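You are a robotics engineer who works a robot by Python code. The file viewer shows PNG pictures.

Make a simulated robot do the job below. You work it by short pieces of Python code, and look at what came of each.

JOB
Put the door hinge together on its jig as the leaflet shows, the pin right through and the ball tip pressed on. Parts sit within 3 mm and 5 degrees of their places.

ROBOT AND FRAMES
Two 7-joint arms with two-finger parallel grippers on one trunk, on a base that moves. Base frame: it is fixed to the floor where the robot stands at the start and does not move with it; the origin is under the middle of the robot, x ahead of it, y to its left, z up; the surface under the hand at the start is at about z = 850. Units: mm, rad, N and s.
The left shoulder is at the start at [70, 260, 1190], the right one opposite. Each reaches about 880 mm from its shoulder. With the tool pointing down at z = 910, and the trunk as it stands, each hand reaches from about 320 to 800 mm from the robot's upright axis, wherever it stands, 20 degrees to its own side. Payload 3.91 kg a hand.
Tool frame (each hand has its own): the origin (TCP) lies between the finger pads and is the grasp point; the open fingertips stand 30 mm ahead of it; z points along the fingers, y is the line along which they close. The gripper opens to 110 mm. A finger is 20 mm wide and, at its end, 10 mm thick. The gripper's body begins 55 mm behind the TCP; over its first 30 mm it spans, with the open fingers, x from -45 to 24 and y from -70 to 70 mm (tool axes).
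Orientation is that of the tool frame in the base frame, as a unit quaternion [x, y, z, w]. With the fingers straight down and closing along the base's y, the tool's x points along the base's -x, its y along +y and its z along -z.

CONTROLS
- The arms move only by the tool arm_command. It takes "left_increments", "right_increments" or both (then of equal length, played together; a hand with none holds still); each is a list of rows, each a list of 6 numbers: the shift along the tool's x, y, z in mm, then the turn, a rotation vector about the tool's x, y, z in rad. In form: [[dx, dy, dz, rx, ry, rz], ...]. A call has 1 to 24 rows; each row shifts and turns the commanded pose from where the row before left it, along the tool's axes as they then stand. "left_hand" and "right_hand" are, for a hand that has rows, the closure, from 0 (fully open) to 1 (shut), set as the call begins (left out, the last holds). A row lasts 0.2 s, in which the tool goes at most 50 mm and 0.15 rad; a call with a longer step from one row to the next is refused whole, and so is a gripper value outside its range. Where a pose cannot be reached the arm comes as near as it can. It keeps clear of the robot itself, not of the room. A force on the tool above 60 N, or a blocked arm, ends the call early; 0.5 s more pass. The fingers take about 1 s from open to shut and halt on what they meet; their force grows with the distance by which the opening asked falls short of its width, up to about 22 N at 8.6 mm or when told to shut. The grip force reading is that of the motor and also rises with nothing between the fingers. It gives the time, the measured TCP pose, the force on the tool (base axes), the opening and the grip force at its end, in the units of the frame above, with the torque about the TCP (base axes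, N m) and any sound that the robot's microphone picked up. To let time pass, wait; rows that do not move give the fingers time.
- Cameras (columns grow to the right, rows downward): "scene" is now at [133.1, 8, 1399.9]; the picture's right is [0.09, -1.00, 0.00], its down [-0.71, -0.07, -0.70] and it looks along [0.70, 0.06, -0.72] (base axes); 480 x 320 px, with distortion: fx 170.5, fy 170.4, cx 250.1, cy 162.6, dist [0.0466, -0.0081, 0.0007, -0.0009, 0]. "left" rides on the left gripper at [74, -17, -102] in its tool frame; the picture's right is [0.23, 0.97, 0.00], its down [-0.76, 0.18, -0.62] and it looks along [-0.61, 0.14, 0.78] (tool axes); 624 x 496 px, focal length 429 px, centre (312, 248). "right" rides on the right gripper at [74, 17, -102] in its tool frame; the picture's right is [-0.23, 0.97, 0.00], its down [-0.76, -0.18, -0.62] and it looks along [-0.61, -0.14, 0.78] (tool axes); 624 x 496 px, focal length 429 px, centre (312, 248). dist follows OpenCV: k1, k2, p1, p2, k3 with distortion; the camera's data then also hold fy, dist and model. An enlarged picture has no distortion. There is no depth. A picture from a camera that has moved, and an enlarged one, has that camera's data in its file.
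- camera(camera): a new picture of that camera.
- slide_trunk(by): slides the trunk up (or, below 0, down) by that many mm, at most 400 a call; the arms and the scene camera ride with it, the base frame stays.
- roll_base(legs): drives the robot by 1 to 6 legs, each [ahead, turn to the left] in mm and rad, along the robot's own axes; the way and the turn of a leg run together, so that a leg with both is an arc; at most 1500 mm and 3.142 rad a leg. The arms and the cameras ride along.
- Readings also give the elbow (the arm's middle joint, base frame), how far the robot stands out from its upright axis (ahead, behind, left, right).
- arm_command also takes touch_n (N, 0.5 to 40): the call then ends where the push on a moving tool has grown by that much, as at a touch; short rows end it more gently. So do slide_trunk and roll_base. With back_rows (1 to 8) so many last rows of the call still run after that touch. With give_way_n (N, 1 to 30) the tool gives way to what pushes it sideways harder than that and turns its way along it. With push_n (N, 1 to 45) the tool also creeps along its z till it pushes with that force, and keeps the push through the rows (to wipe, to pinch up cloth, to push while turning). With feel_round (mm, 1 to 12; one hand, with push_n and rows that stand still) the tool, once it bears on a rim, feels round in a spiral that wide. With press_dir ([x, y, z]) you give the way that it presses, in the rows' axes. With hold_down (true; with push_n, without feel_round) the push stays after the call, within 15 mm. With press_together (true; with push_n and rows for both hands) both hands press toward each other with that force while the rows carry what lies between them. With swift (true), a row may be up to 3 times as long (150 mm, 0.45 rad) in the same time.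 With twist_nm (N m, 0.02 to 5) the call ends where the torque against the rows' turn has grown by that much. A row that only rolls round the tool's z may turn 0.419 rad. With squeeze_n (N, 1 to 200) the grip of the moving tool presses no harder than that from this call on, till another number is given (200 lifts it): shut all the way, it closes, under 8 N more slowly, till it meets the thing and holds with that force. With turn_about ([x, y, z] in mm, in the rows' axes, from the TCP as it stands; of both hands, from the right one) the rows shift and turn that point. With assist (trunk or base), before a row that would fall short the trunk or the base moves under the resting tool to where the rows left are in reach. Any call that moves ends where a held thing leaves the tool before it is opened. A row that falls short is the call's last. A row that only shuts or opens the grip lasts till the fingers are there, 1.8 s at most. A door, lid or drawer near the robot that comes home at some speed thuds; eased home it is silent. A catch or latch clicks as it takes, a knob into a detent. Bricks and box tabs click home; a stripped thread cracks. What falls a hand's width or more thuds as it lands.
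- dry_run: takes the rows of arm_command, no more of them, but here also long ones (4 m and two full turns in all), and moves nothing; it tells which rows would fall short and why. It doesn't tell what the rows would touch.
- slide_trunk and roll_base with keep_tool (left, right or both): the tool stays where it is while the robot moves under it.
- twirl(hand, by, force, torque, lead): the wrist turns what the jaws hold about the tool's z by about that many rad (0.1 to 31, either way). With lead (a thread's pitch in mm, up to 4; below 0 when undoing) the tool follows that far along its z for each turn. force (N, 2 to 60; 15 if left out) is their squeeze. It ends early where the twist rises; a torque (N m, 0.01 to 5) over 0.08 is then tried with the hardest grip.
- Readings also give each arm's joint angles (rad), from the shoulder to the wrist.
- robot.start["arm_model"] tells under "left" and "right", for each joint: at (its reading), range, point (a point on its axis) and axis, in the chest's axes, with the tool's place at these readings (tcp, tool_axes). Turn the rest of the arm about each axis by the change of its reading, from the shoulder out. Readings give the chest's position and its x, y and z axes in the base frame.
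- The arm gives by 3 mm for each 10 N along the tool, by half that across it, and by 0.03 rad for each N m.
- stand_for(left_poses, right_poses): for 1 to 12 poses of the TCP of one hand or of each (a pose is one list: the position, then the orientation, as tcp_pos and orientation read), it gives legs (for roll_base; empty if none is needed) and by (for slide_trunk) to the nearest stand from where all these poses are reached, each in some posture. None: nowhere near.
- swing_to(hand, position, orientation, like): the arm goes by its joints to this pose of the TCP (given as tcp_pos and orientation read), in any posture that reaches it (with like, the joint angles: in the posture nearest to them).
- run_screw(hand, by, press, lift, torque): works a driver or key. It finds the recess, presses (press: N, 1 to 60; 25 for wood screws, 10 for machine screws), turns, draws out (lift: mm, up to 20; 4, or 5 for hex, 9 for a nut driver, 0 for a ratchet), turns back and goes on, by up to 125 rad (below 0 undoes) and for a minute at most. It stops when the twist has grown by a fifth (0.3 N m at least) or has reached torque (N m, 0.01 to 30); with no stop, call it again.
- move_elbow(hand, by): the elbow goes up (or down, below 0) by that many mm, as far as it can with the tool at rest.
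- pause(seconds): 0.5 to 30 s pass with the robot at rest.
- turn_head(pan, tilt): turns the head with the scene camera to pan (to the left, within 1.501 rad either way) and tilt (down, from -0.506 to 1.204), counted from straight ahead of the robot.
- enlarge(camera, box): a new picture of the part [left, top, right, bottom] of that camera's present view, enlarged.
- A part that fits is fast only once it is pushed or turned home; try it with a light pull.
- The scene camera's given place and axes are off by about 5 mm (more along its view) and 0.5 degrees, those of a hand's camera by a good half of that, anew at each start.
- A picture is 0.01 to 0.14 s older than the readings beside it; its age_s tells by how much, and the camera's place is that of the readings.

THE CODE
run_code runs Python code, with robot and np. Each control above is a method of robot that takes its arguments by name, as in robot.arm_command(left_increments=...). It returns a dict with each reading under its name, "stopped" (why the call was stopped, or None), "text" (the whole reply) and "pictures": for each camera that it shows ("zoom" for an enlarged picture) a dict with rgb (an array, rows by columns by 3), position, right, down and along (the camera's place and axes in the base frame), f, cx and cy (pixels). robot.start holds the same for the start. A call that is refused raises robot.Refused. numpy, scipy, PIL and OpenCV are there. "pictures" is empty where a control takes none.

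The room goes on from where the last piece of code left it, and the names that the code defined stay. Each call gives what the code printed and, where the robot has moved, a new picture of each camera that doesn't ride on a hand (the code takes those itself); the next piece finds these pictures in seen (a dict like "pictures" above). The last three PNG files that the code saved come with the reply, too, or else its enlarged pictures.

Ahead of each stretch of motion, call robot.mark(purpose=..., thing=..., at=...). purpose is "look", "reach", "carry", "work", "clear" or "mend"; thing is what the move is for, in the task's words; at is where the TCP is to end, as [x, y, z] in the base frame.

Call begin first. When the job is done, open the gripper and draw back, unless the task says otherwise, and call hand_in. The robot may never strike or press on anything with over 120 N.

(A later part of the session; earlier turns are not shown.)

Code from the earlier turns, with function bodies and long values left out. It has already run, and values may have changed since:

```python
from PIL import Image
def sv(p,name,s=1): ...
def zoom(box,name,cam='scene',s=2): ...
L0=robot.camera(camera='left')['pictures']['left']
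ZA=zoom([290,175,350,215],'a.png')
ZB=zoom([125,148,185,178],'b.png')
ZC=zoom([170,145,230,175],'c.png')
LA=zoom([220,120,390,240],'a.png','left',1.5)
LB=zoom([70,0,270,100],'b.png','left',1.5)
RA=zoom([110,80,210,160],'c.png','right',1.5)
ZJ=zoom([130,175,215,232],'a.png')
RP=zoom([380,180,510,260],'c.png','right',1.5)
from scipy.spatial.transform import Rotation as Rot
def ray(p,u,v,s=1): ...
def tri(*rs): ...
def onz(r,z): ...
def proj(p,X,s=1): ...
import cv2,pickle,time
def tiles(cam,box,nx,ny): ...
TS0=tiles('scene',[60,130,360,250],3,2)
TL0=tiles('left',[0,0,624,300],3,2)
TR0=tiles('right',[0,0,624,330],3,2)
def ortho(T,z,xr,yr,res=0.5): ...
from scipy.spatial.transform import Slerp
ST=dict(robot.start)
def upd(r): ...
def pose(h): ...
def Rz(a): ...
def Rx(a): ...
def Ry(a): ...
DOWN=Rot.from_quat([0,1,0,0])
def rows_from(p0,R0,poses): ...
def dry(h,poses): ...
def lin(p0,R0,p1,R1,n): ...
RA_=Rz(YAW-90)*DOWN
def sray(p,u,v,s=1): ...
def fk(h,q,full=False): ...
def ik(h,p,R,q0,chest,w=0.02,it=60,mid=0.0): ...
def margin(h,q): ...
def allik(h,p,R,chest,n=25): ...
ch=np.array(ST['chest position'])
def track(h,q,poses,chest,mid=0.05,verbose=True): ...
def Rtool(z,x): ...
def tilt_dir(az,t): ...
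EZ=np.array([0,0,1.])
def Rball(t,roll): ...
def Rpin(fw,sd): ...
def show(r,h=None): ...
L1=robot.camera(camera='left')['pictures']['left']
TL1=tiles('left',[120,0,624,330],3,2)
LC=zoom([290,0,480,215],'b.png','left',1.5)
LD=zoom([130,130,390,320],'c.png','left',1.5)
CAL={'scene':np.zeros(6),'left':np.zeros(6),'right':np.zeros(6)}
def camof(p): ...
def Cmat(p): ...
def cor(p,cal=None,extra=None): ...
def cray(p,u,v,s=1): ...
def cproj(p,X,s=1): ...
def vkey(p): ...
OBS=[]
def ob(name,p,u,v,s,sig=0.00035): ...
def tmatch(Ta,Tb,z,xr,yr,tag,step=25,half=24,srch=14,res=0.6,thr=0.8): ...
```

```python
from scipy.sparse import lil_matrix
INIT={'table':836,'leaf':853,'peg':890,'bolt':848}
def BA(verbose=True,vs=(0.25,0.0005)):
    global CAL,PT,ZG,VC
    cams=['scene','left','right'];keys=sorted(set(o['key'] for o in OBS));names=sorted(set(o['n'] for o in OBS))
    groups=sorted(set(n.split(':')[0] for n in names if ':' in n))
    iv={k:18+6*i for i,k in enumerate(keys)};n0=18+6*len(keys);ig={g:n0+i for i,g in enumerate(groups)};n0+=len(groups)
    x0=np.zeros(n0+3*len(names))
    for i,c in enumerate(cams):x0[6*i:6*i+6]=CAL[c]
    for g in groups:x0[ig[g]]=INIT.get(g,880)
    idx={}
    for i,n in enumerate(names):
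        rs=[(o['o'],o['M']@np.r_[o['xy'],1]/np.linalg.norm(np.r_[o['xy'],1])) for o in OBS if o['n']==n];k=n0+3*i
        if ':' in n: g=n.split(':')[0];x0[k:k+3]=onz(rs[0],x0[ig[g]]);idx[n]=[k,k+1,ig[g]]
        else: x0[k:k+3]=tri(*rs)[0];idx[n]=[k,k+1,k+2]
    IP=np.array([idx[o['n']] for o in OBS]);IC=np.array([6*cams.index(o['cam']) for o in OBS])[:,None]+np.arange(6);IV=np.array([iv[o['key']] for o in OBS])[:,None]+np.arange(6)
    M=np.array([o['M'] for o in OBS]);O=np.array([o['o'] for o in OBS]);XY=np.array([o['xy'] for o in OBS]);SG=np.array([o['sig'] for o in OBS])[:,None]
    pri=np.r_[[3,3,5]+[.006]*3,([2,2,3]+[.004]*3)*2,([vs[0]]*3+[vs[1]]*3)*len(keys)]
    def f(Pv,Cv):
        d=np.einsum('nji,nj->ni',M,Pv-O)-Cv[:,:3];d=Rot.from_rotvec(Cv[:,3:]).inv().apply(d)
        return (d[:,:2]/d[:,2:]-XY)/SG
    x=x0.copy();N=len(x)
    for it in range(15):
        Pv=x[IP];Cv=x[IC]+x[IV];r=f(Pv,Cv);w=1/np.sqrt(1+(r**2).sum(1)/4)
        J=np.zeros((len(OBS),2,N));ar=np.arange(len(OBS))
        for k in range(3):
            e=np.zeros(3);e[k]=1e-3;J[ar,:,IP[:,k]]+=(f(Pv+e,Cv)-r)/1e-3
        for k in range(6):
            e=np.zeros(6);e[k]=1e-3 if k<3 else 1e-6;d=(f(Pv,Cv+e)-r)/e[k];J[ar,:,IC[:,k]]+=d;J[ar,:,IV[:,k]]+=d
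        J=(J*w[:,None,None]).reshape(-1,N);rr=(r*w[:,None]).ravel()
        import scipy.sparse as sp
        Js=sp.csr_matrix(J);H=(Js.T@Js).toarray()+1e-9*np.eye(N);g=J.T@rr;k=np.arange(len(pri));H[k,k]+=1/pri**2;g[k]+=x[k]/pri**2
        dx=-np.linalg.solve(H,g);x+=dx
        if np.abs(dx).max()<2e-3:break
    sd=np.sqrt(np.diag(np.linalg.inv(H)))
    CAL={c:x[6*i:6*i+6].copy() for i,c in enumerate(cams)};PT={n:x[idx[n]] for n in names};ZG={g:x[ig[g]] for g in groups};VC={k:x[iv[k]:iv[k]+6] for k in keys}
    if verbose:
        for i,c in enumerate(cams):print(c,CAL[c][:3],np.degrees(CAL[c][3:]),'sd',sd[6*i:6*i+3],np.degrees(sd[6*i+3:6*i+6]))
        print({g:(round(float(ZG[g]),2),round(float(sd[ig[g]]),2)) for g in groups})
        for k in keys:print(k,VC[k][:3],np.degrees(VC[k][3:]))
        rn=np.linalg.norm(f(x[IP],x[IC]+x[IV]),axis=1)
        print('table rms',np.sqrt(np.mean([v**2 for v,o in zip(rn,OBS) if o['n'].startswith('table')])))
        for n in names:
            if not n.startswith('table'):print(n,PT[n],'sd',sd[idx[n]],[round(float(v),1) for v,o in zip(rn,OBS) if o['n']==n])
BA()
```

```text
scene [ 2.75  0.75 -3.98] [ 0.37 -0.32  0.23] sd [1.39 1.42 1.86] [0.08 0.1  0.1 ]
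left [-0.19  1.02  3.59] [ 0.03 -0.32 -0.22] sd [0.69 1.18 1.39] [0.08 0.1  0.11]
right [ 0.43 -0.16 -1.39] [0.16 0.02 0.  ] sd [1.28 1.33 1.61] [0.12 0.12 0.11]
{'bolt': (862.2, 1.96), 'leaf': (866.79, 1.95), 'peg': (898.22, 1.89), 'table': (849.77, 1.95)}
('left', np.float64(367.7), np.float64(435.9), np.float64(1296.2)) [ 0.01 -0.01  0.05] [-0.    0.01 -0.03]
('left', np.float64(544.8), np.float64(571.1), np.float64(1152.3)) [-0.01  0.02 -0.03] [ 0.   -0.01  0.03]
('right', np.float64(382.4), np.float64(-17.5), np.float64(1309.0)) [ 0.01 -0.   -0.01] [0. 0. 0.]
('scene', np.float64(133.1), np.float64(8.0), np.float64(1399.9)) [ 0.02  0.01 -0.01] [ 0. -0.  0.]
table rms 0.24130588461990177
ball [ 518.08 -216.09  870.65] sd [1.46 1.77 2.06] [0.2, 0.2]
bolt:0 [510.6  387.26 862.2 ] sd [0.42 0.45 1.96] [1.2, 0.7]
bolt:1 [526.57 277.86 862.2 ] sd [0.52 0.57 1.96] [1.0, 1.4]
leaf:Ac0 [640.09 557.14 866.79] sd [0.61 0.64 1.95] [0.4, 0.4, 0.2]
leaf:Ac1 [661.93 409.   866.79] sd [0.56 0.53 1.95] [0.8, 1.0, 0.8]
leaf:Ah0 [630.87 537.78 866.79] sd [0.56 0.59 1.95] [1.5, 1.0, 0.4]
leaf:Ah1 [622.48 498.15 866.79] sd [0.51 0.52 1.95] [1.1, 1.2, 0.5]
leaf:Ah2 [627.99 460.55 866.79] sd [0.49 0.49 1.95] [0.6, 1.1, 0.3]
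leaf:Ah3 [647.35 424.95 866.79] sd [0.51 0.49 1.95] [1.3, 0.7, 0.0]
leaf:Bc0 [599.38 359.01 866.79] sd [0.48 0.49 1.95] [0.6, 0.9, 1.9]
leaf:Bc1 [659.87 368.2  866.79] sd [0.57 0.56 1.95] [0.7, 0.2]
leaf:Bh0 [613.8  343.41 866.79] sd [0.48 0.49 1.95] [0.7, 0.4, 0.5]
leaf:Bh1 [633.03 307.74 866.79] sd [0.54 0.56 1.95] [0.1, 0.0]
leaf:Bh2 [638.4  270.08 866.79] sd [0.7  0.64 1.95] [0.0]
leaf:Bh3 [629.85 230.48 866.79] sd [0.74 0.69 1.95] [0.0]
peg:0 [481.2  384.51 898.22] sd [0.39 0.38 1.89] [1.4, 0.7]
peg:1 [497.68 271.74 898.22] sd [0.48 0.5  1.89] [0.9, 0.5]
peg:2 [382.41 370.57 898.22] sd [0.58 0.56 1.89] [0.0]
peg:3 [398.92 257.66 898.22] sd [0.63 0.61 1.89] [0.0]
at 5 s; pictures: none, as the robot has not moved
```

```python
YAW=8.3
EX=Rz(YAW).apply([1,0,0]);EY=Rz(YAW).apply([0,1,0])
def loc(P,O): d=np.array(P)-O;return np.array([d@EX,d@EY,d[2]])
OA=(PT['leaf:Ah0']+PT['leaf:Ah3'])/2;OB=(PT['leaf:Bh0']+PT['leaf:Bh3'])/2
for n in PT:
    if n.startswith('leaf:A'):print(n,loc(PT[n],OA))
    if n.startswith('leaf:B'):print(n,loc(PT[n],OB))
def axisfit(rs,O):
    A=[];b=[]
    for o,d in rs:
        o=loc(o,O);d=loc(d,0*O);n=np.array([d[2],-d[0]]);n/=np.linalg.norm(n);A.append(n);b.append(n@o[[0,2]])
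    s=np.linalg.lstsq(np.array(A),np.array(b),rcond=None)[0];vs=[]
    for o,d in rs:
        o=loc(o,O);d=loc(d,0*O);t=(s-o[[0,2]])@d[[0,2]]/(d[[0,2]]@d[[0,2]]);vs.append(o[1]+t*d[1])
    return s,np.array(vs),np.array(A)@s-b
print(axisfit([cray(ZB,236,365,2),cray(ZB,470,356,2),cray(ZB,707,347,2),cray(LC,341,307,1.5),cray(LC,266,591,1.5)],OA))
print(axisfit([cray(ZC,404,241,2),cray(ZC,617,233,2),cray(LD,834,573,1.5)],OB))
from PIL import ImageDraw
def circ(c,ax,r,n=48):
    ax=np.array(ax,float);a=np.cross(ax,[0.3,0.2,0.9]);a/=np.linalg.norm(a);b=np.cross(ax,a)/np.linalg.norm(ax);t=np.linspace(0,2*np.pi,n+1)[:,None]
    return np.array(c)+r*(np.cos(t)*a+np.sin(t)*b)
def overlay(p,polys,name,s=1.5,col=(255,0,0)):
    im=Image.fromarray(p['rgb']);im=im.resize((int(im.width*s),int(im.height*s)),Image.LANCZOS);d=ImageDraw.Draw(im);q=cor(p)
    for pl in polys:d.line([tuple(proj(q,X,s)-.5) for X in pl],fill=col,width=1)
    if name:im.save(name)
    return im
def zat(cam,X,half,name=None,s=1.5,polys=()):
    p=robot.camera(camera=cam)['pictures'][cam];p['cam']=cam
    q=cor(p);d=np.array(X,float)-q['position'];w=d@q['along'];x,y=d@q['right']/w,d@q['down']/w
    if 'dist' in p:
        r2=x*x+y*y;k=1+p['dist'][0]*r2+p['dist'][1]*r2*r2;x*=k;y*=k
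    u,v=p['cx']+p['f']*x,p['cy']+p['f']*y;H,W=p['rgb'].shape[:2];hw=half;hh=half*H/W
    u=np.clip(u,hw,W-hw);v=np.clip(v,hh,H-hh)
    z=robot.enlarge(camera=cam,box=[int(round(k)) for k in(u-hw,v-hh,u+hw,v+hh)])['pictures']['zoom'];z['cam']=cam
    if name:overlay(z,polys,name,s)
    return z
K1=zat('left',OA+[-38,-20,3],55,'a.png');K2=zat('left',OB+[55,45,3],52,'b.png')
```

```text
leaf:Ac0 [11.91 74.84  0.  ]
leaf:Ac1 [ 12.13 -74.9    0.  ]
leaf:Ah0 [-0.01 57.02  0.  ]
leaf:Ah1 [-14.03  19.01   0.  ]
leaf:Ah2 [-14.01 -18.99   0.  ]
leaf:Ah3 [  0.01 -57.02   0.  ]
leaf:Bc0 [-11.8   74.55   0.  ]
leaf:Bc1 [49.37 74.92  0.  ]
leaf:Bh0 [ 0.21 57.03  0.  ]
leaf:Bh1 [14.09 18.96  0.  ]
leaf:Bh2 [ 13.97 -19.08   0.  ]
leaf:Bh3 [ -0.21 -57.03   0.  ]
(array([-40.39,   4.92]), array([ 45.78, -13.95, -74.75,  14.04, -46.12]), array([ 0.16,  0.01, -0.18, -0.02,  0.02]))
(array([60.48,  3.9 ]), array([ 15.43, -44.55,  43.76]), array([ 0.06, -0.06,  0.  ]))
at 5 s; pictures: a.png, b.png
```

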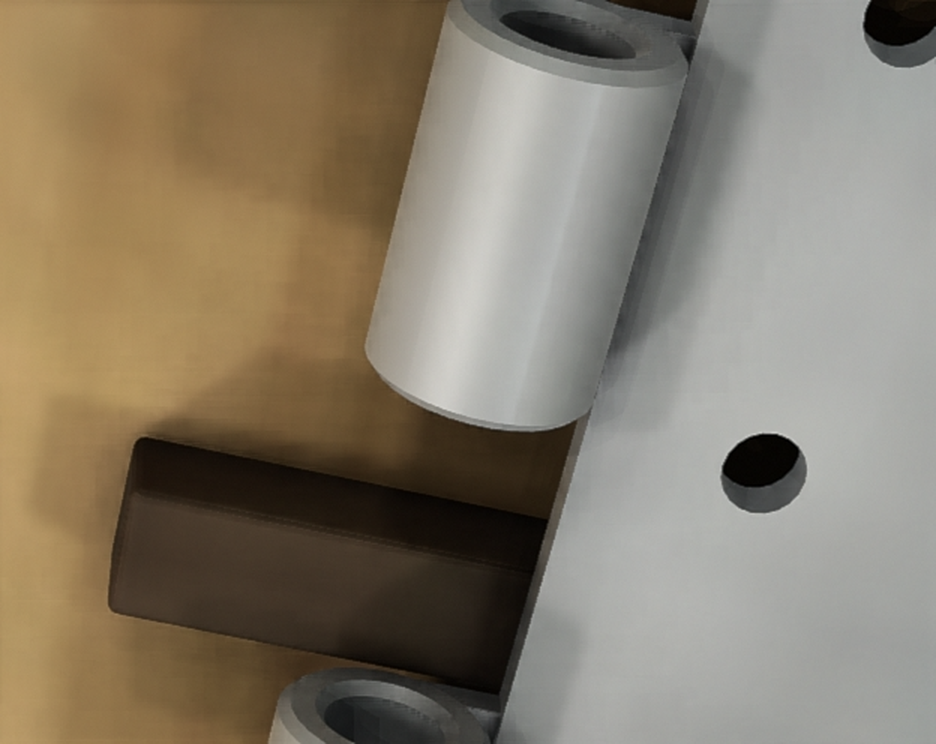

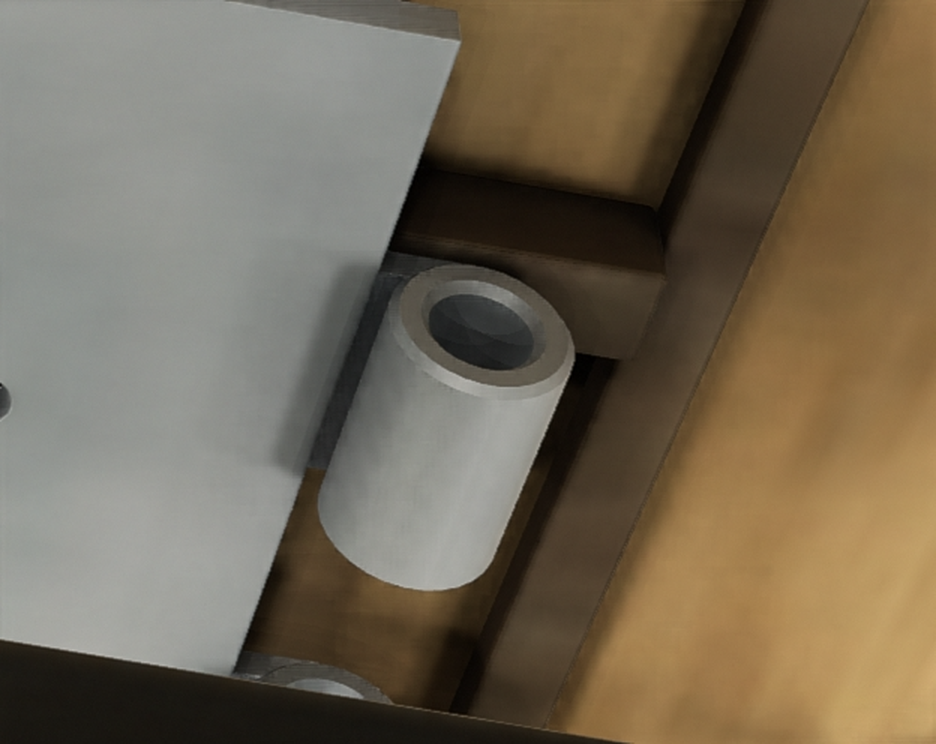

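```python
KR,KZ,TH,KL=9.5,4.5,5.0,14.35
def leaf_polys(kind,O,Rl=None):
    Rl=Rl or Rz(YAW);P=[]
    if kind=='A': u0,u1,ua,ks,hi=-29,12,-40,[-60,0,60],-14
    else: u0,u1,ua,ks,hi=-12,49,60,[-30,30],14
    for z in(0,-TH):P.append(np.array([[u0,-75,z],[u1,-75,z],[u1,75,z],[u0,75,z],[u0,-75,z]]))
    for u,v in[(0,57),(0,-57),(hi,19),(hi,-19)]:P.append(circ([u,v,0],[0,0,1],3.25))
    for k in ks:
        for sg in(-1,1):
            P.append(circ([ua,k+sg*(KL-1),KZ],[0,1,0],KR));P.append(circ([ua,k+sg*(KL-1),KZ],[0,1,0],5.5))
    return [Rl.apply(p)+O for p in P]
overlay(K1,leaf_polys('A',OA),'a.png');overlay(K2,leaf_polys('B',OB),'b.png');overlay(ZB,leaf_polys('A',OA),'c.png',2);
```

```text
at 5 s; pictures: a.png, b.png, c.png
```

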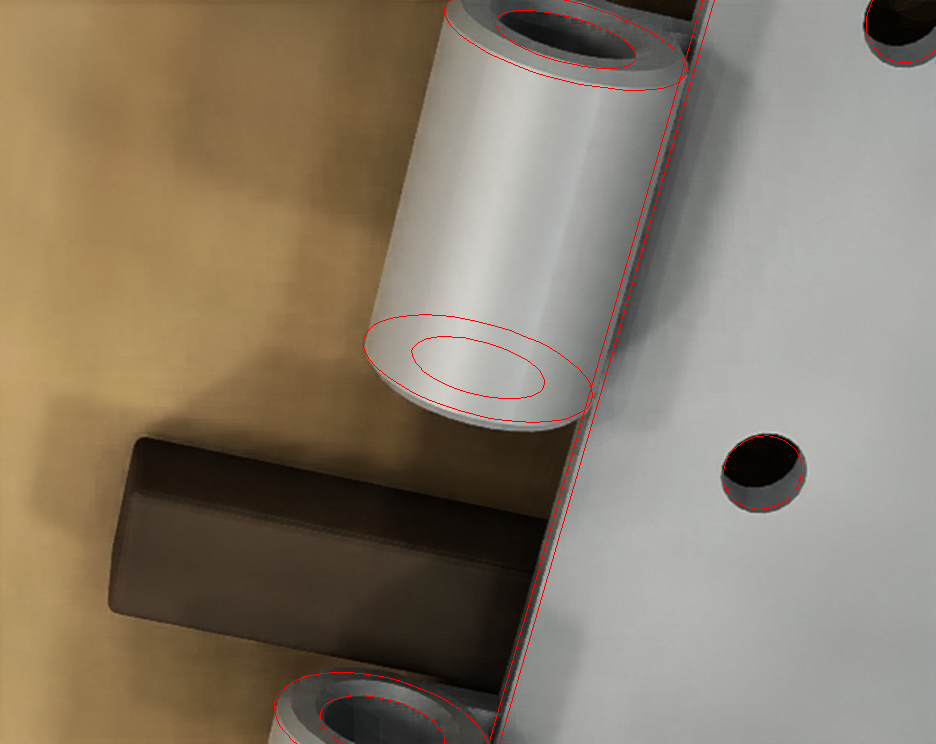

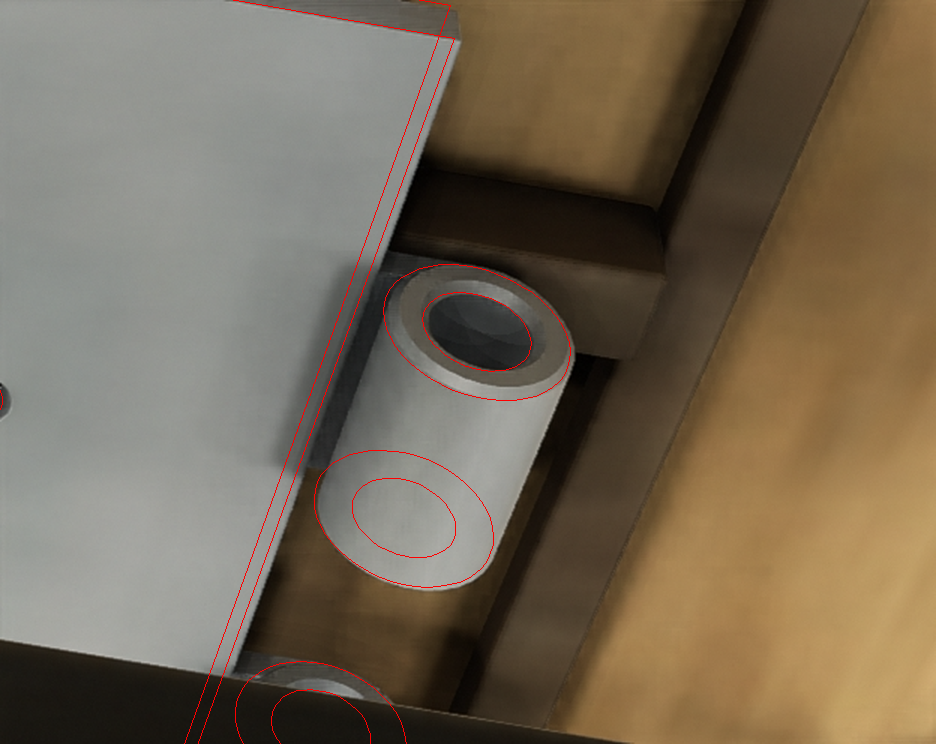

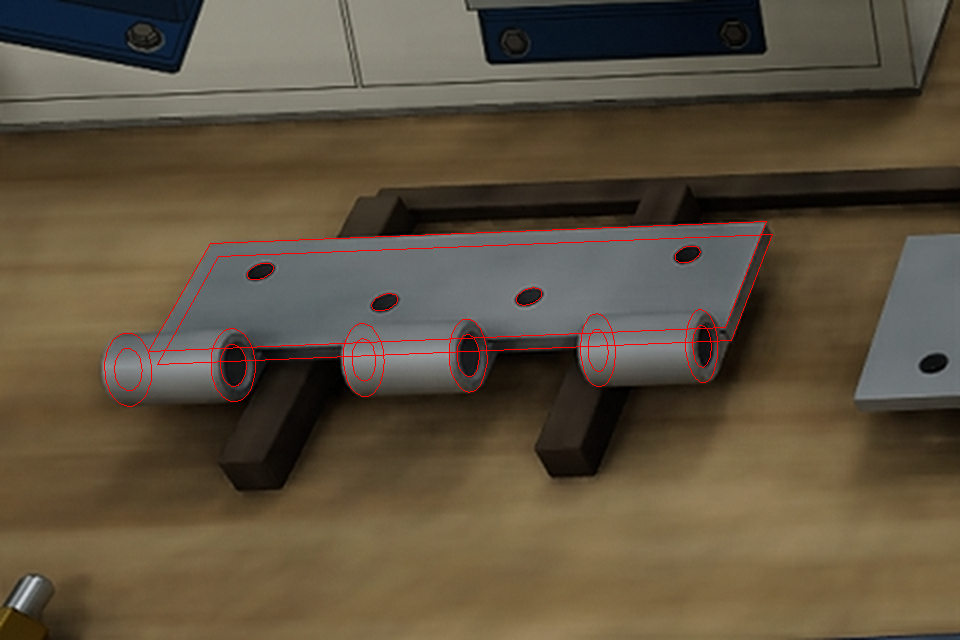

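```python
OJ=(PT['peg:0']+PT['peg:1'])/2
for a,b in [((303.5,128),(739,219.5)),((652.5,113),(119,161))]: print('peg base',tri(cray(ZJ,*a,2),cray(LB,*b,1.5)))
zj=890
for nm,p,u,v,s in [('far edge top',LB,440,266,1.5),('far edge low',LB,440,284,1.5),('LD top',LD,106,300,1.5),('near top',ZJ,380,441,2),('right top',ZJ,650,250,2),('left top',LB,793,150,1.5)]:
    print(nm,loc(onz(cray(p,u,v,s),zj),OJ))
F1=zoom([90,95,190,195],'a.png','left',1.5);F2=zoom([430,170,530,270],'b.png','left',1.5);F1['cam']=F2['cam']='left'
JZ=zat('scene',[440,320,890],36,'c.png',2)
```

```text
peg base (array([480.98, 384.49, 891.44]), [0.13, 0.13])
peg base (array([497.34, 271.96, 890.88]), [0.09, 0.09])
far edge top [13.35 -0.3  -8.22]
far edge low [16.64 -0.73 -8.22]
LD top [15.98 40.68 -8.22]
near top [-114.93   -1.05   -8.22]
right top [-53.59 -66.27  -8.22]
left top [-12.57  67.03  -8.22]
at 5 s; pictures: a.png, b.png, c.png
```

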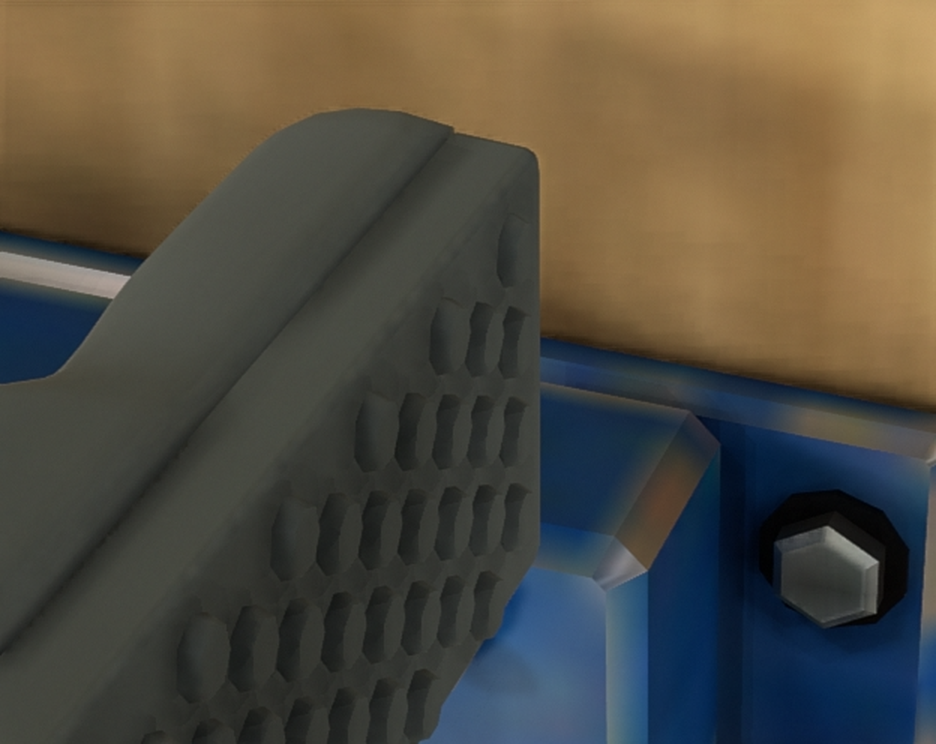

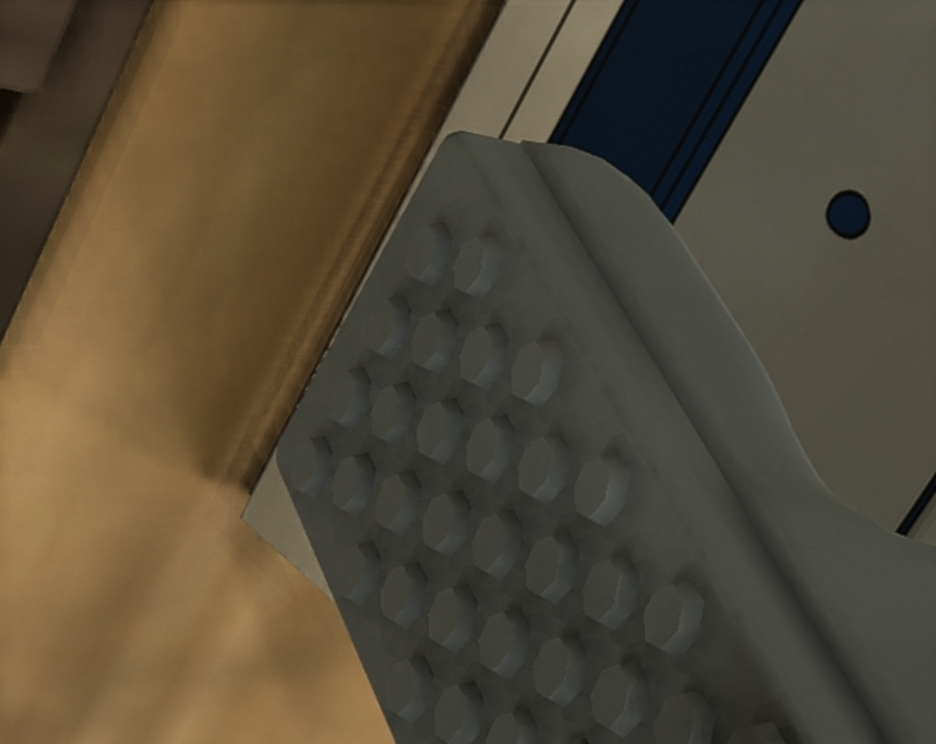

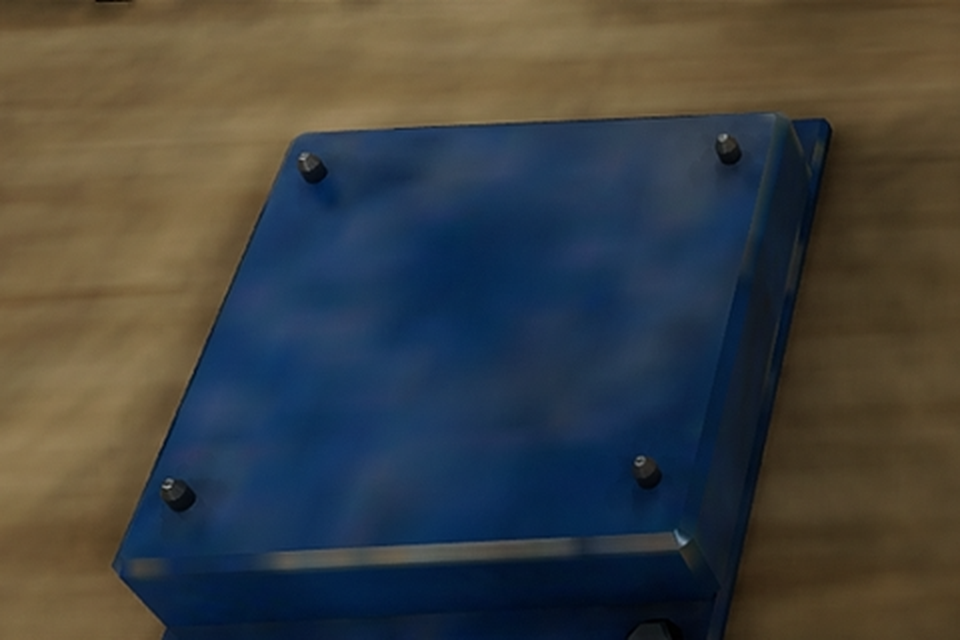

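```python
def nomcam(h):
    sg=1 if h=='left' else -1
    return np.array([74,-17*sg,-102.])
pL,RL=pose('left')
MT={}
# nominal camera axes in the tool frame, from the start reading
MT['left']=DOWN.as_matrix().T@Cmat(L0); MT['right']=DOWN.as_matrix().T@Cmat(TR0[0])
print(MT['left'],MT['right'])
print(RL.inv().apply(L1['position']-pL), DOWN.inv().apply(L0['position']-np.array(robot.start['left_tcp_pos'])),DOWN.inv().apply(TR0[0]['position']-np.array(robot.start['right_tcp_pos'])))
print(np.degrees(Rot.from_matrix(RL.as_matrix().T@Cmat(L1)@MT['left'].T).as_rotvec()))
def tray(p,u,v,s,h):
    o,d=cray(p,u,v,s);P,R=pose(h);return R.inv().apply(o-P),R.inv().apply(d)
for p,u,v,y in [(F1,538,155,-55.1),(F1,538,552,-55.1),(F2,452,131,55.1),(F2,276,456,55.1)]:
    o,d=tray(p,u,v,1.5,'left');print(o+d*(y-o[1])/d[1], o+d*(30-o[2])/d[2])
```

```text
[[ 0.23 -0.76 -0.61]
 [ 0.97  0.18  0.14]
 [-0.   -0.62  0.78]] [[-0.23 -0.76 -0.61]
 [ 0.97 -0.18 -0.14]
 [ 0.   -0.62  0.78]]
[  73.07  -15.42 -104.05] [  73.5  -18.6 -102.8] [  73.5   16.8 -102.1]
[ 0.01 -0.04  0.03]
[  6.1  -55.1   33.74] [  7.86 -53.99  30.  ]
[-13.63 -55.1   33.48] [-11.47 -54.07  30.  ]
[10.76 55.1  23.44] [ 7.66 58.76 30.  ]
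[-7.81 55.1  23.37] [-11.93  58.81  30.  ]
at 5 s; pictures: none, as the robot has not moved
```

```python
r=robot.camera(camera='left');print(r['text']);print(r['pictures']['left']['position'],L1['position'],TL1[0]['position'],LC['position'],K1['position'])
r=robot.camera(camera='right');print(r['pictures']['right']['position'])
r=robot.camera(camera='scene');print(r['pictures']['scene']['position'])
print(r.keys())
```

```text
taken
[ 544.8  571.1 1152.3] [ 544.8  571.1 1152.3] [ 544.8  571.1 1152.3] [ 544.8  571.1 1152.3] [ 544.8  571.1 1152.3]
[ 382.8  -17.4 1308.8]
[ 133.4    7.8 1397.6]
dict_keys(['stopped', 'text', 'taken', 'pictures'])
at 5 s; pictures: none, as the robot has not moved
```

```python
r=robot.pause(seconds=0.5);show(r)
pL,RL=pose('left');p=robot.camera(camera='left')['pictures']['left']
print(p['position'],RL.inv().apply(p['position']-pL))
pR,RR=pose('right');p=robot.camera(camera='right')['pictures']['right']
print(p['position'],RR.inv().apply(p['position']-pR))
print(robot.camera(camera='scene')['pictures']['scene']['position'])
```

```text
t 5.8 stopped: None
left [ 569.1  500.1 1048.5] [0.66, 0.751, -0.001, 0.001] F [-0.2, -0.3, -1.0] T [0.05, 0.0, 0.03] open 110.2 grip 0.1 q [2.1, 0.771, -2.217, 1.192, -1.473, 0.442, 0.449]
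right [ 456.1  -34.2 1206.8] [0.0, 1.0, 0.0, 0.0] F [-0.8, 0.7, -0.3] T [0.02, 0.01, 0.01] open 109.9 grip 0.0 q [2.578, 0.023, -2.115, 1.684, -0.922, 0.944, -3.014]
chest [-0.4, 1.3, 1188.9] base [-2.4, -1.3, -0.004]
[ 544.7  571.  1152.3] [  73.15  -15.11 -104.  ]
[ 382.6  -17.4 1308.8] [  73.5   16.8 -102. ]
[ 133.2    7.8 1397.6]
at 6 s; pictures: scene
```

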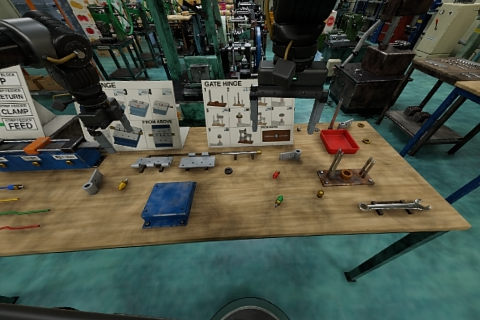

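```python
TS1=tiles('scene',[60,130,360,250],3,2);TR1=tiles('right',[0,0,624,330],3,2)
for p in TR1:p['cam']='right'
def shift(a,b,X,h=25):
    ua,va=cproj(a,X);ub,vb=cproj(b,X)
    A=cv2.getRectSubPix(cv2.cvtColor(a['rgb'],cv2.COLOR_RGB2GRAY).astype(np.float32),(2*h,2*h),(ua-.5,va-.5));B=cv2.getRectSubPix(cv2.cvtColor(b['rgb'],cv2.COLOR_RGB2GRAY).astype(np.float32),(2*h,2*h),(ub-.5,vb-.5))
    W=np.eye(2,3,dtype=np.float32);cc,W=cv2.findTransformECC(A,B,W,cv2.MOTION_TRANSLATION)
    dist=(np.array(X)-a['position'])@a['along']
    return 'predicted shift mm',np.array([ub-ua,vb-va])*dist/a['f'],'residual mm',W[:,2]*dist/a['f'],round(cc,2)
def best(T,X):
    return int(np.argmax([min(cproj(p,X)[0],p['rgb'].shape[1]-cproj(p,X)[0],cproj(p,X)[1],p['rgb'].shape[0]-cproj(p,X)[1]) for p in T]))
for X in [PT['ball'],PT['leaf:Ah1'],PT['leaf:Bh3'],PT['peg:3'],[720,20,870],[470,-65,857]]:
    i=best(TS0,X);print('scene',shift(TS0[i],TS1[i],X))
for X in [PT['ball'],[720,20,870],[470,-65,857]]:
    i=best(TR0,X);print('right',shift(TR0[i],TR1[i],X))
print(TS0[0]['along'],TS1[0]['along'],np.degrees(Rot.from_matrix(Cmat(TS0[0]).T@Cmat(TS1[0])).as_rotvec()))
```

```text
scene ('predicted shift mm', array([ 0.48, -1.33]), 'residual mm', array([0.06, 0.01]), 0.99)
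scene ('predicted shift mm', array([-1.19, -1.55]), 'residual mm', array([0.16, 0.02]), 0.99)
scene ('predicted shift mm', array([-0.61, -1.56]), 'residual mm', array([ 0.16, -0.02]), 1.0)
scene ('predicted shift mm', array([-0.86, -1.12]), 'residual mm', array([ 0.3 , -0.01]), 0.96)
scene ('predicted shift mm', array([-0.13, -1.71]), 'residual mm', array([0.05, 0.08]), 0.98)
scene ('predicted shift mm', array([ 0.08, -1.21]), 'residual mm', array([ 0.04, -0.02]), 1.0)
right ('predicted shift mm', array([-0.14, -0.04]), 'residual mm', array([-0.06, -0.01]), 0.97)
right ('predicted shift mm', array([-0.01,  0.06]), 'residual mm', array([-0.04, -0.03]), 1.0)
right ('predicted shift mm', array([-0.08, -0.08]), 'residual mm', array([0., 0.]), 1.0)
[ 0.7   0.06 -0.72] [ 0.7   0.06 -0.72] [-0.   -0.    0.01]
at 6 s; pictures: 077_zoom.png, 078_zoom.png, 079_zoom.png
```

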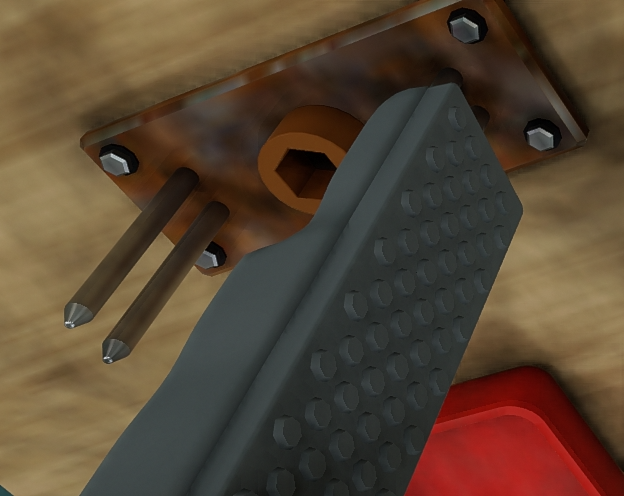

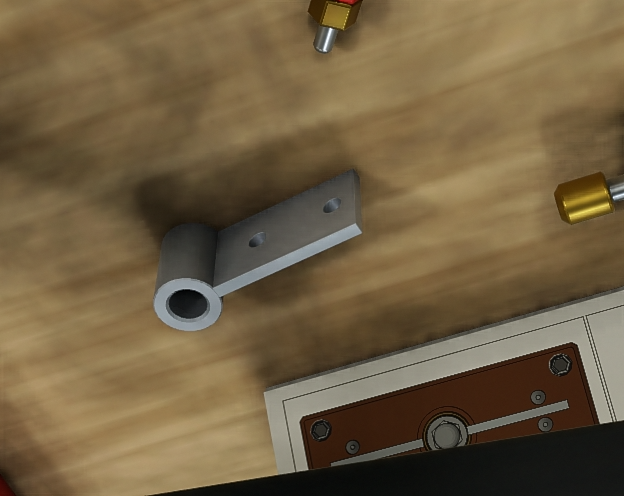

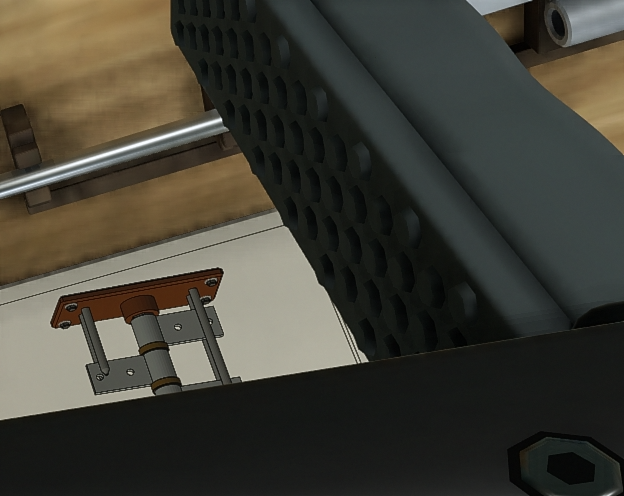

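```python
def pose(h):
    p=robot.camera(camera=h)['pictures'][h]
    R=Rot.from_matrix(Cmat(p)@MT[h].T);return np.array(p['position'])-R.apply(nomcam(h)),R
def tray(p,u,v,s,h):
    R=Rot.from_matrix(Cmat(p)@MT[h].T);P=np.array(p['position'])-R.apply(nomcam(h))
    o,d=cray(p,u,v,s);return R.inv().apply(o-P),R.inv().apply(d)
for p,u,v,y in [(F1,540,150,-55.1),(F1,540,556,-55.1),(F2,451,129,55.1),(F2,274,458,55.1)]:
    o,d=tray(p,u,v,1.5,'left');print(o+d*(y-o[1])/d[1], o+d*(30-o[2])/d[2])
def smooth(p0,R0,ctrl,R1,n,rot=(0,1),ease=True):
    # Bezier through control points, eased in time; the turn happens within the fraction rot of the way
    C=np.array([p0]+[np.array(c,float) for c in ctrl]);from math import comb
    m=len(C)-1;tt=np.linspace(0,1,400);B=sum(comb(m,i)*(tt**i*(1-tt)**(m-i))[:,None]*C[i] for i in range(m+1))
    s=np.r_[0,np.cumsum(np.linalg.norm(np.diff(B,axis=0),axis=1))];s/=max(s[-1],1e-9)
    sl=Slerp([0,1],Rot.concatenate([R0,R1]));out=[]
    for t in np.linspace(0,1,n+1)[1:]:
        e=0.55*(3*t*t-2*t**3)+0.45*t if ease else t
        k=np.clip((t-rot[0])/(rot[1]-rot[0]),0,1);k=0.4*(3*k*k-2*k**3)+0.6*k
        out.append((np.array([np.interp(e,s,B[:,j]) for j in range(3)]) if t<1 else C[-1],sl(k)))
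    return out
def go(h,ctrl,R1,n,grip=None,rot=(0,1),extra=0,ease=True,**kw):
    p0,R0=pose(h);ps=smooth(p0,R0,ctrl,R1,n,rot,ease);rows=rows_from(p0,R0,ps)+[[0.]*6]*extra
    a={h+'_increments':rows}
    if grip is not None:a[h+'_hand']=float(grip)
    r=robot.arm_command(**a,**kw);show(r,h);p,R=pose(h)
    print('at',p,'err',p-ps[-1][0],'rot err deg',np.degrees((R*R1.inv()).as_rotvec()));return r
RA_=Rz(YAW-90)*DOWN
GA=OA-18.7*EX;GA[2]=892.5
tgt=GA+[0,0,40]
robot.mark(purpose='reach',thing='three-knuckle hinge leaf',at=tgt.tolist())
go('left',[tgt+[0,0,50],tgt],RA_,6,grip=1-82/110)
L2=robot.camera(camera='left')['pictures']['left'];L2['cam']='left';overlay(L2,leaf_polys('A',OA)+leaf_polys('B',OB),'a.png');
```

```text
[  9.63 -55.1   30.95] [ 10.08 -54.82  30.  ]
[ -9.84 -55.1   30.76] [ -9.37 -54.87  30.  ]
[10.51 55.1  28.42] [ 9.77 55.98 30.  ]
[-8.64 55.1  28.26] [-9.72 56.07 30.  ]
t 7.5 stopped: None
left [620.2 481.4 931.4] [0.654, 0.756, 0.002, -0.002] F [-1.1, -0.5, -0.2] T [-0.03, 0.01, 0.02] open 82.0 grip 0.0 q [1.822, 0.644, -2.264, 1.004, -1.208, 0.449, 0.518]
left joints allow a turn about the tool's z of: [3.665, -2.618]
chest [0.8, -0.7, 1192.2] base [-2.4, -1.3, -0.004]
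at [620.33 478.52 933.03] err [-0.28 -0.15  0.53] rot err deg [ 0.1  -0.12  0.01]
at 7 s; pictures: scene, a.png
```

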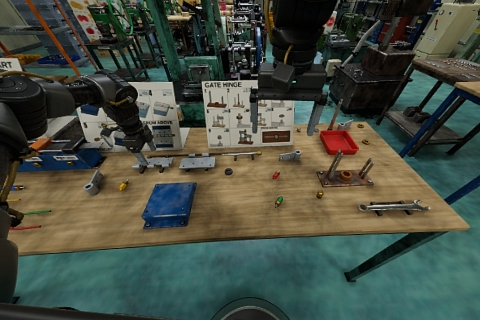

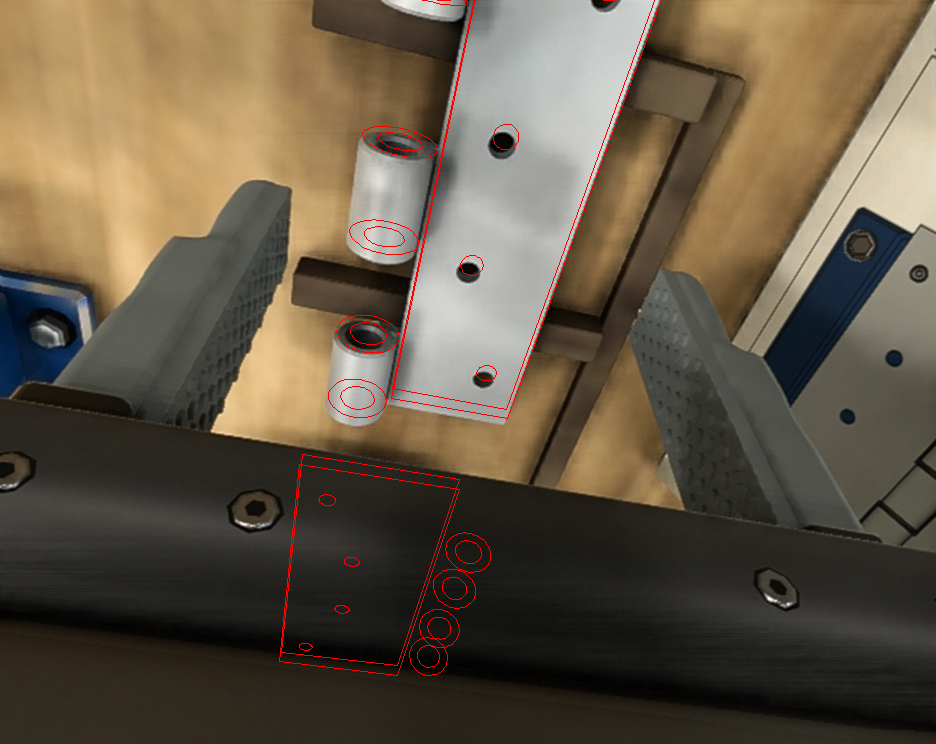

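```python
from scipy.ndimage import map_coordinates
def holefit(p,X,r=3.4,nrm=EZ,srch=4.0):
    # centre of a dark hole on a bright plate, as a pixel of p
    q=cor(p);g=p['rgb'].astype(float).mean(2);a=np.cross(nrm,EY);a/=np.linalg.norm(a);b=np.cross(nrm,a)
    def samp(P):
        d=P-q['position'];w=d@q['along'];return map_coordinates(g,[q['cy']+q['f']*(d@q['down'])/w-.5,q['cx']+q['f']*(d@q['right'])/w-.5],order=1,mode='nearest')
    th=np.linspace(0,2*np.pi,48,endpoint=False);D=np.cos(th)[:,None]*a+np.sin(th)[:,None]*b
    gr=np.arange(-srch,srch+.01,.25);best_=(-1e9,None)
    for i in gr:
        C=np.array(X)+i*a+gr[:,None]*b
        s=np.minimum(samp(C[:,None]+(r+.5)*D)-samp(C[:,None]+(r-.5)*D),40).mean(1);j=s.argmax()
        if s[j]>best_[0]:best_=(s[j],C[j])
    c=best_[1]
    for _ in range(2):
        rr=np.arange(r-.9,r+.9,.03);I=samp(c+rr[None,:,None]*D[:,None]);G=np.clip(np.gradient(I,axis=1),0,None)**2
        e=(G*rr).sum(1)/(G.sum(1)+1e-9);A=np.c_[np.cos(th),np.sin(th),np.ones(48)];w=np.ones(48)
        for _2 in range(4):
            s=np.linalg.lstsq(A*w[:,None],e*w,rcond=None)[0];res=e-A@s;w=1/np.sqrt(1+(res/.08)**2)
        c=c+s[0]*a+s[1]*b
    return proj(q,c),c,s[2],np.median(np.abs(res))
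TL2=tiles('left',[0,0,624,330],3,2)
for p in TL2:p['cam']='left'
for p in TS0+TS1:p['cam']='scene'
OBS=[o for o in OBS if not (o['n'].startswith('leaf:') and 'h' in o['n'][5:])]
HZ={n:zat('left',PT[n],52) for n in ['leaf:Ah1','leaf:Ah2','leaf:Ah3']}
for n in ['leaf:Ah%d'%i for i in range(4)]+['leaf:Bh%d'%i for i in range(4)]:
    ps=[ZB,LA,LC] if 'A' in n else [ZC]+([LD] if n[-1] in '01' else [])+([TL0[best(TL0,PT[n])]] if n[-1]=='0' else [])+([TR0[best(TR0,PT[n])]] if n[-1]=='3' else [])
    if n in HZ:ps=ps+[HZ[n]]
    for p in ps:
        uv,c,rr,res=holefit(p,PT[n]);print(n,camof(p),c-PT[n],round(rr,2),round(res,3));ob(n,p,*uv,1,0.00025)
for Ta,Tb,tag in [(TS0,TL2,'sl2'),(TL0,TL2,'l0l2'),(TL1,TL2,'l1l2')]:
    m=tmatch(Ta,Tb,850,[450,790],[330,620],tag,half=12,step=14,srch=7);print(tag,len(m))
BA()
```

```text
leaf:Ah0 scene [0.15 0.06 0.  ] 3.49 0.05
leaf:Ah0 left [ 0.36 -0.06  0.  ] 3.48 0.021
leaf:Ah0 left [ 0.04 -0.07  0.  ] 3.48 0.019
leaf:Ah1 scene [0.01 0.08 0.  ] 3.5 0.028
leaf:Ah1 left [ 0.29 -0.08  0.  ] 3.46 0.024
leaf:Ah1 left [ 0.1  -0.06  0.  ] 3.46 0.03
leaf:Ah1 left [-0.29 -2.35  0.  ] 3.56 0.019
leaf:Ah2 scene [-0.02  0.09  0.  ] 3.49 0.032
leaf:Ah2 left [ 0.19 -0.12  0.  ] 3.46 0.018
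leaf:Ah2 left [ 0.11 -0.04  0.  ] 3.45 0.022
leaf:Ah2 left [-0.29 -2.54  0.  ] 3.57 0.012
leaf:Ah3 scene [0.03 0.17 0.  ] 3.47 0.034
leaf:Ah3 left [ 0.07 -0.16  0.  ] 3.46 0.02
leaf:Ah3 left [0.09 0.03 0.  ] 3.46 0.02
leaf:Ah3 left [-0.2  -2.77  0.  ] 3.58 0.012
leaf:Bh0 scene [-0.35 -0.29  0.  ] 3.61 0.034
leaf:Bh0 left [ 0.13 -0.04  0.  ] 3.57 0.029
leaf:Bh0 left [-0.25 -0.28  0.  ] 3.6 0.038
leaf:Bh1 scene [-0.21 -0.14  0.  ] 3.66 0.034
leaf:Bh1 left [0.27 0.05 0.  ] 3.57 0.024
leaf:Bh2 scene [-0.17 -0.07  0.  ] 3.63 0.032
leaf:Bh3 scene [-0.03 -0.07  0.  ] 3.65 0.038
leaf:Bh3 right [ 0.26 -0.22  0.  ] 3.65 0.034
sl2 8
l0l2 14
l1l2 13
scene [ 1.73  1.22 -4.94] [ 0.38 -0.2   0.32] sd [1.18 1.35 1.62] [0.07 0.1  0.1 ]
left [0.71 0.65 3.45] [-0.01 -0.55 -0.16] sd [0.58 1.14 1.35] [0.06 0.09 0.1 ]
right [ 0.17 -0.89 -2.59] [ 0.15 -0.06  0.09] sd [0.97 1.31 1.56] [0.12 0.11 0.11]
{'bolt': (863.15, 1.79), 'leaf': (867.44, 1.75), 'peg': (898.79, 1.73), 'table': (850.49, 1.75)}
('left', np.float64(367.7), np.float64(435.9), np.float64(1296.2)) [-0.01 -0.05  0.11] [ 0.01  0.02 -0.04]
('left', np.float64(544.8), np.float64(571.1), np.float64(1152.3)) [-0.3   0.65  0.19] [-0.05 -0.03  0.03]
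('left', np.float64(592.6), np.float64(549.1), np.float64(1035.1)) [ 0.32 -0.58 -0.27] [0.04 0.01 0.01]
('right', np.float64(382.4), np.float64(-17.5), np.float64(1309.0)) [ 0.   -0.01 -0.02] [ 0. -0.  0.]
('scene', np.float64(133.1), np.float64(8.0), np.float64(1399.9)) [ 0.01  0.01 -0.01] [ 0. -0.  0.]
table rms 0.28512839599109874
ball [ 516.3  -216.32  871.37] sd [1.38 1.17 1.89] [0.2, 0.1]
bolt:0 [510.09 386.83 863.15] sd [0.38 0.43 1.79] [1.1, 0.7]
bolt:1 [525.7  277.45 863.15] sd [0.47 0.48 1.79] [1.0, 1.1]
leaf:Ac0 [639.94 556.09 867.44] sd [0.54 0.53 1.75] [0.6, 0.2, 0.2]
leaf:Ac1 [661.37 408.03 867.44] sd [0.46 0.49 1.75] [0.7, 1.1, 1.0]
leaf:Ah0 [630.79 536.72 867.44] sd [0.49 0.49 1.75] [0.5, 1.0, 0.5]
leaf:Ah1 [622.32 497.21 867.44] sd [0.44 0.46 1.75] [0.3, 1.1, 0.2, 0.3]
leaf:Ah2 [627.68 459.62 867.44] sd [0.41 0.44 1.75] [0.4, 0.9, 0.2, 0.3]
leaf:Ah3 [646.89 423.95 867.44] sd [0.4  0.44 1.75] [1.0, 0.6, 0.9, 0.6]
leaf:Bc0 [598.77 358.2  867.44] sd [0.42 0.43 1.75] [0.8, 0.9, 2.0]
leaf:Bc1 [659.2  367.25 867.44] sd [0.46 0.5  1.75] [0.5, 0.2]
leaf:Bh0 [613.08 342.42 867.44] sd [0.4  0.39 1.75] [0.6, 0.8, 0.7]
leaf:Bh1 [632.34 306.79 867.44] sd [0.44 0.43 1.75] [0.6, 0.3]
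leaf:Bh2 [637.55 269.24 867.44] sd [0.57 0.49 1.75] [0.0]
leaf:Bh3 [629.18 229.64 867.44] sd [0.59 0.49 1.75] [0.6, 0.3]
peg:0 [480.74 384.17 898.79] sd [0.35 0.36 1.73] [2.3, 0.8]
peg:1 [496.96 271.37 898.79] sd [0.43 0.39 1.73] [0.6, 0.3]
peg:2 [382.1  370.37 898.79] sd [0.49 0.55 1.73] [0.0]
peg:3 [398.34 257.51 898.79] sd [0.54 0.52 1.73] [0.0]
at 7 s; pictures: 092_zoom.png, 094_zoom.png, 096_zoom.png
```

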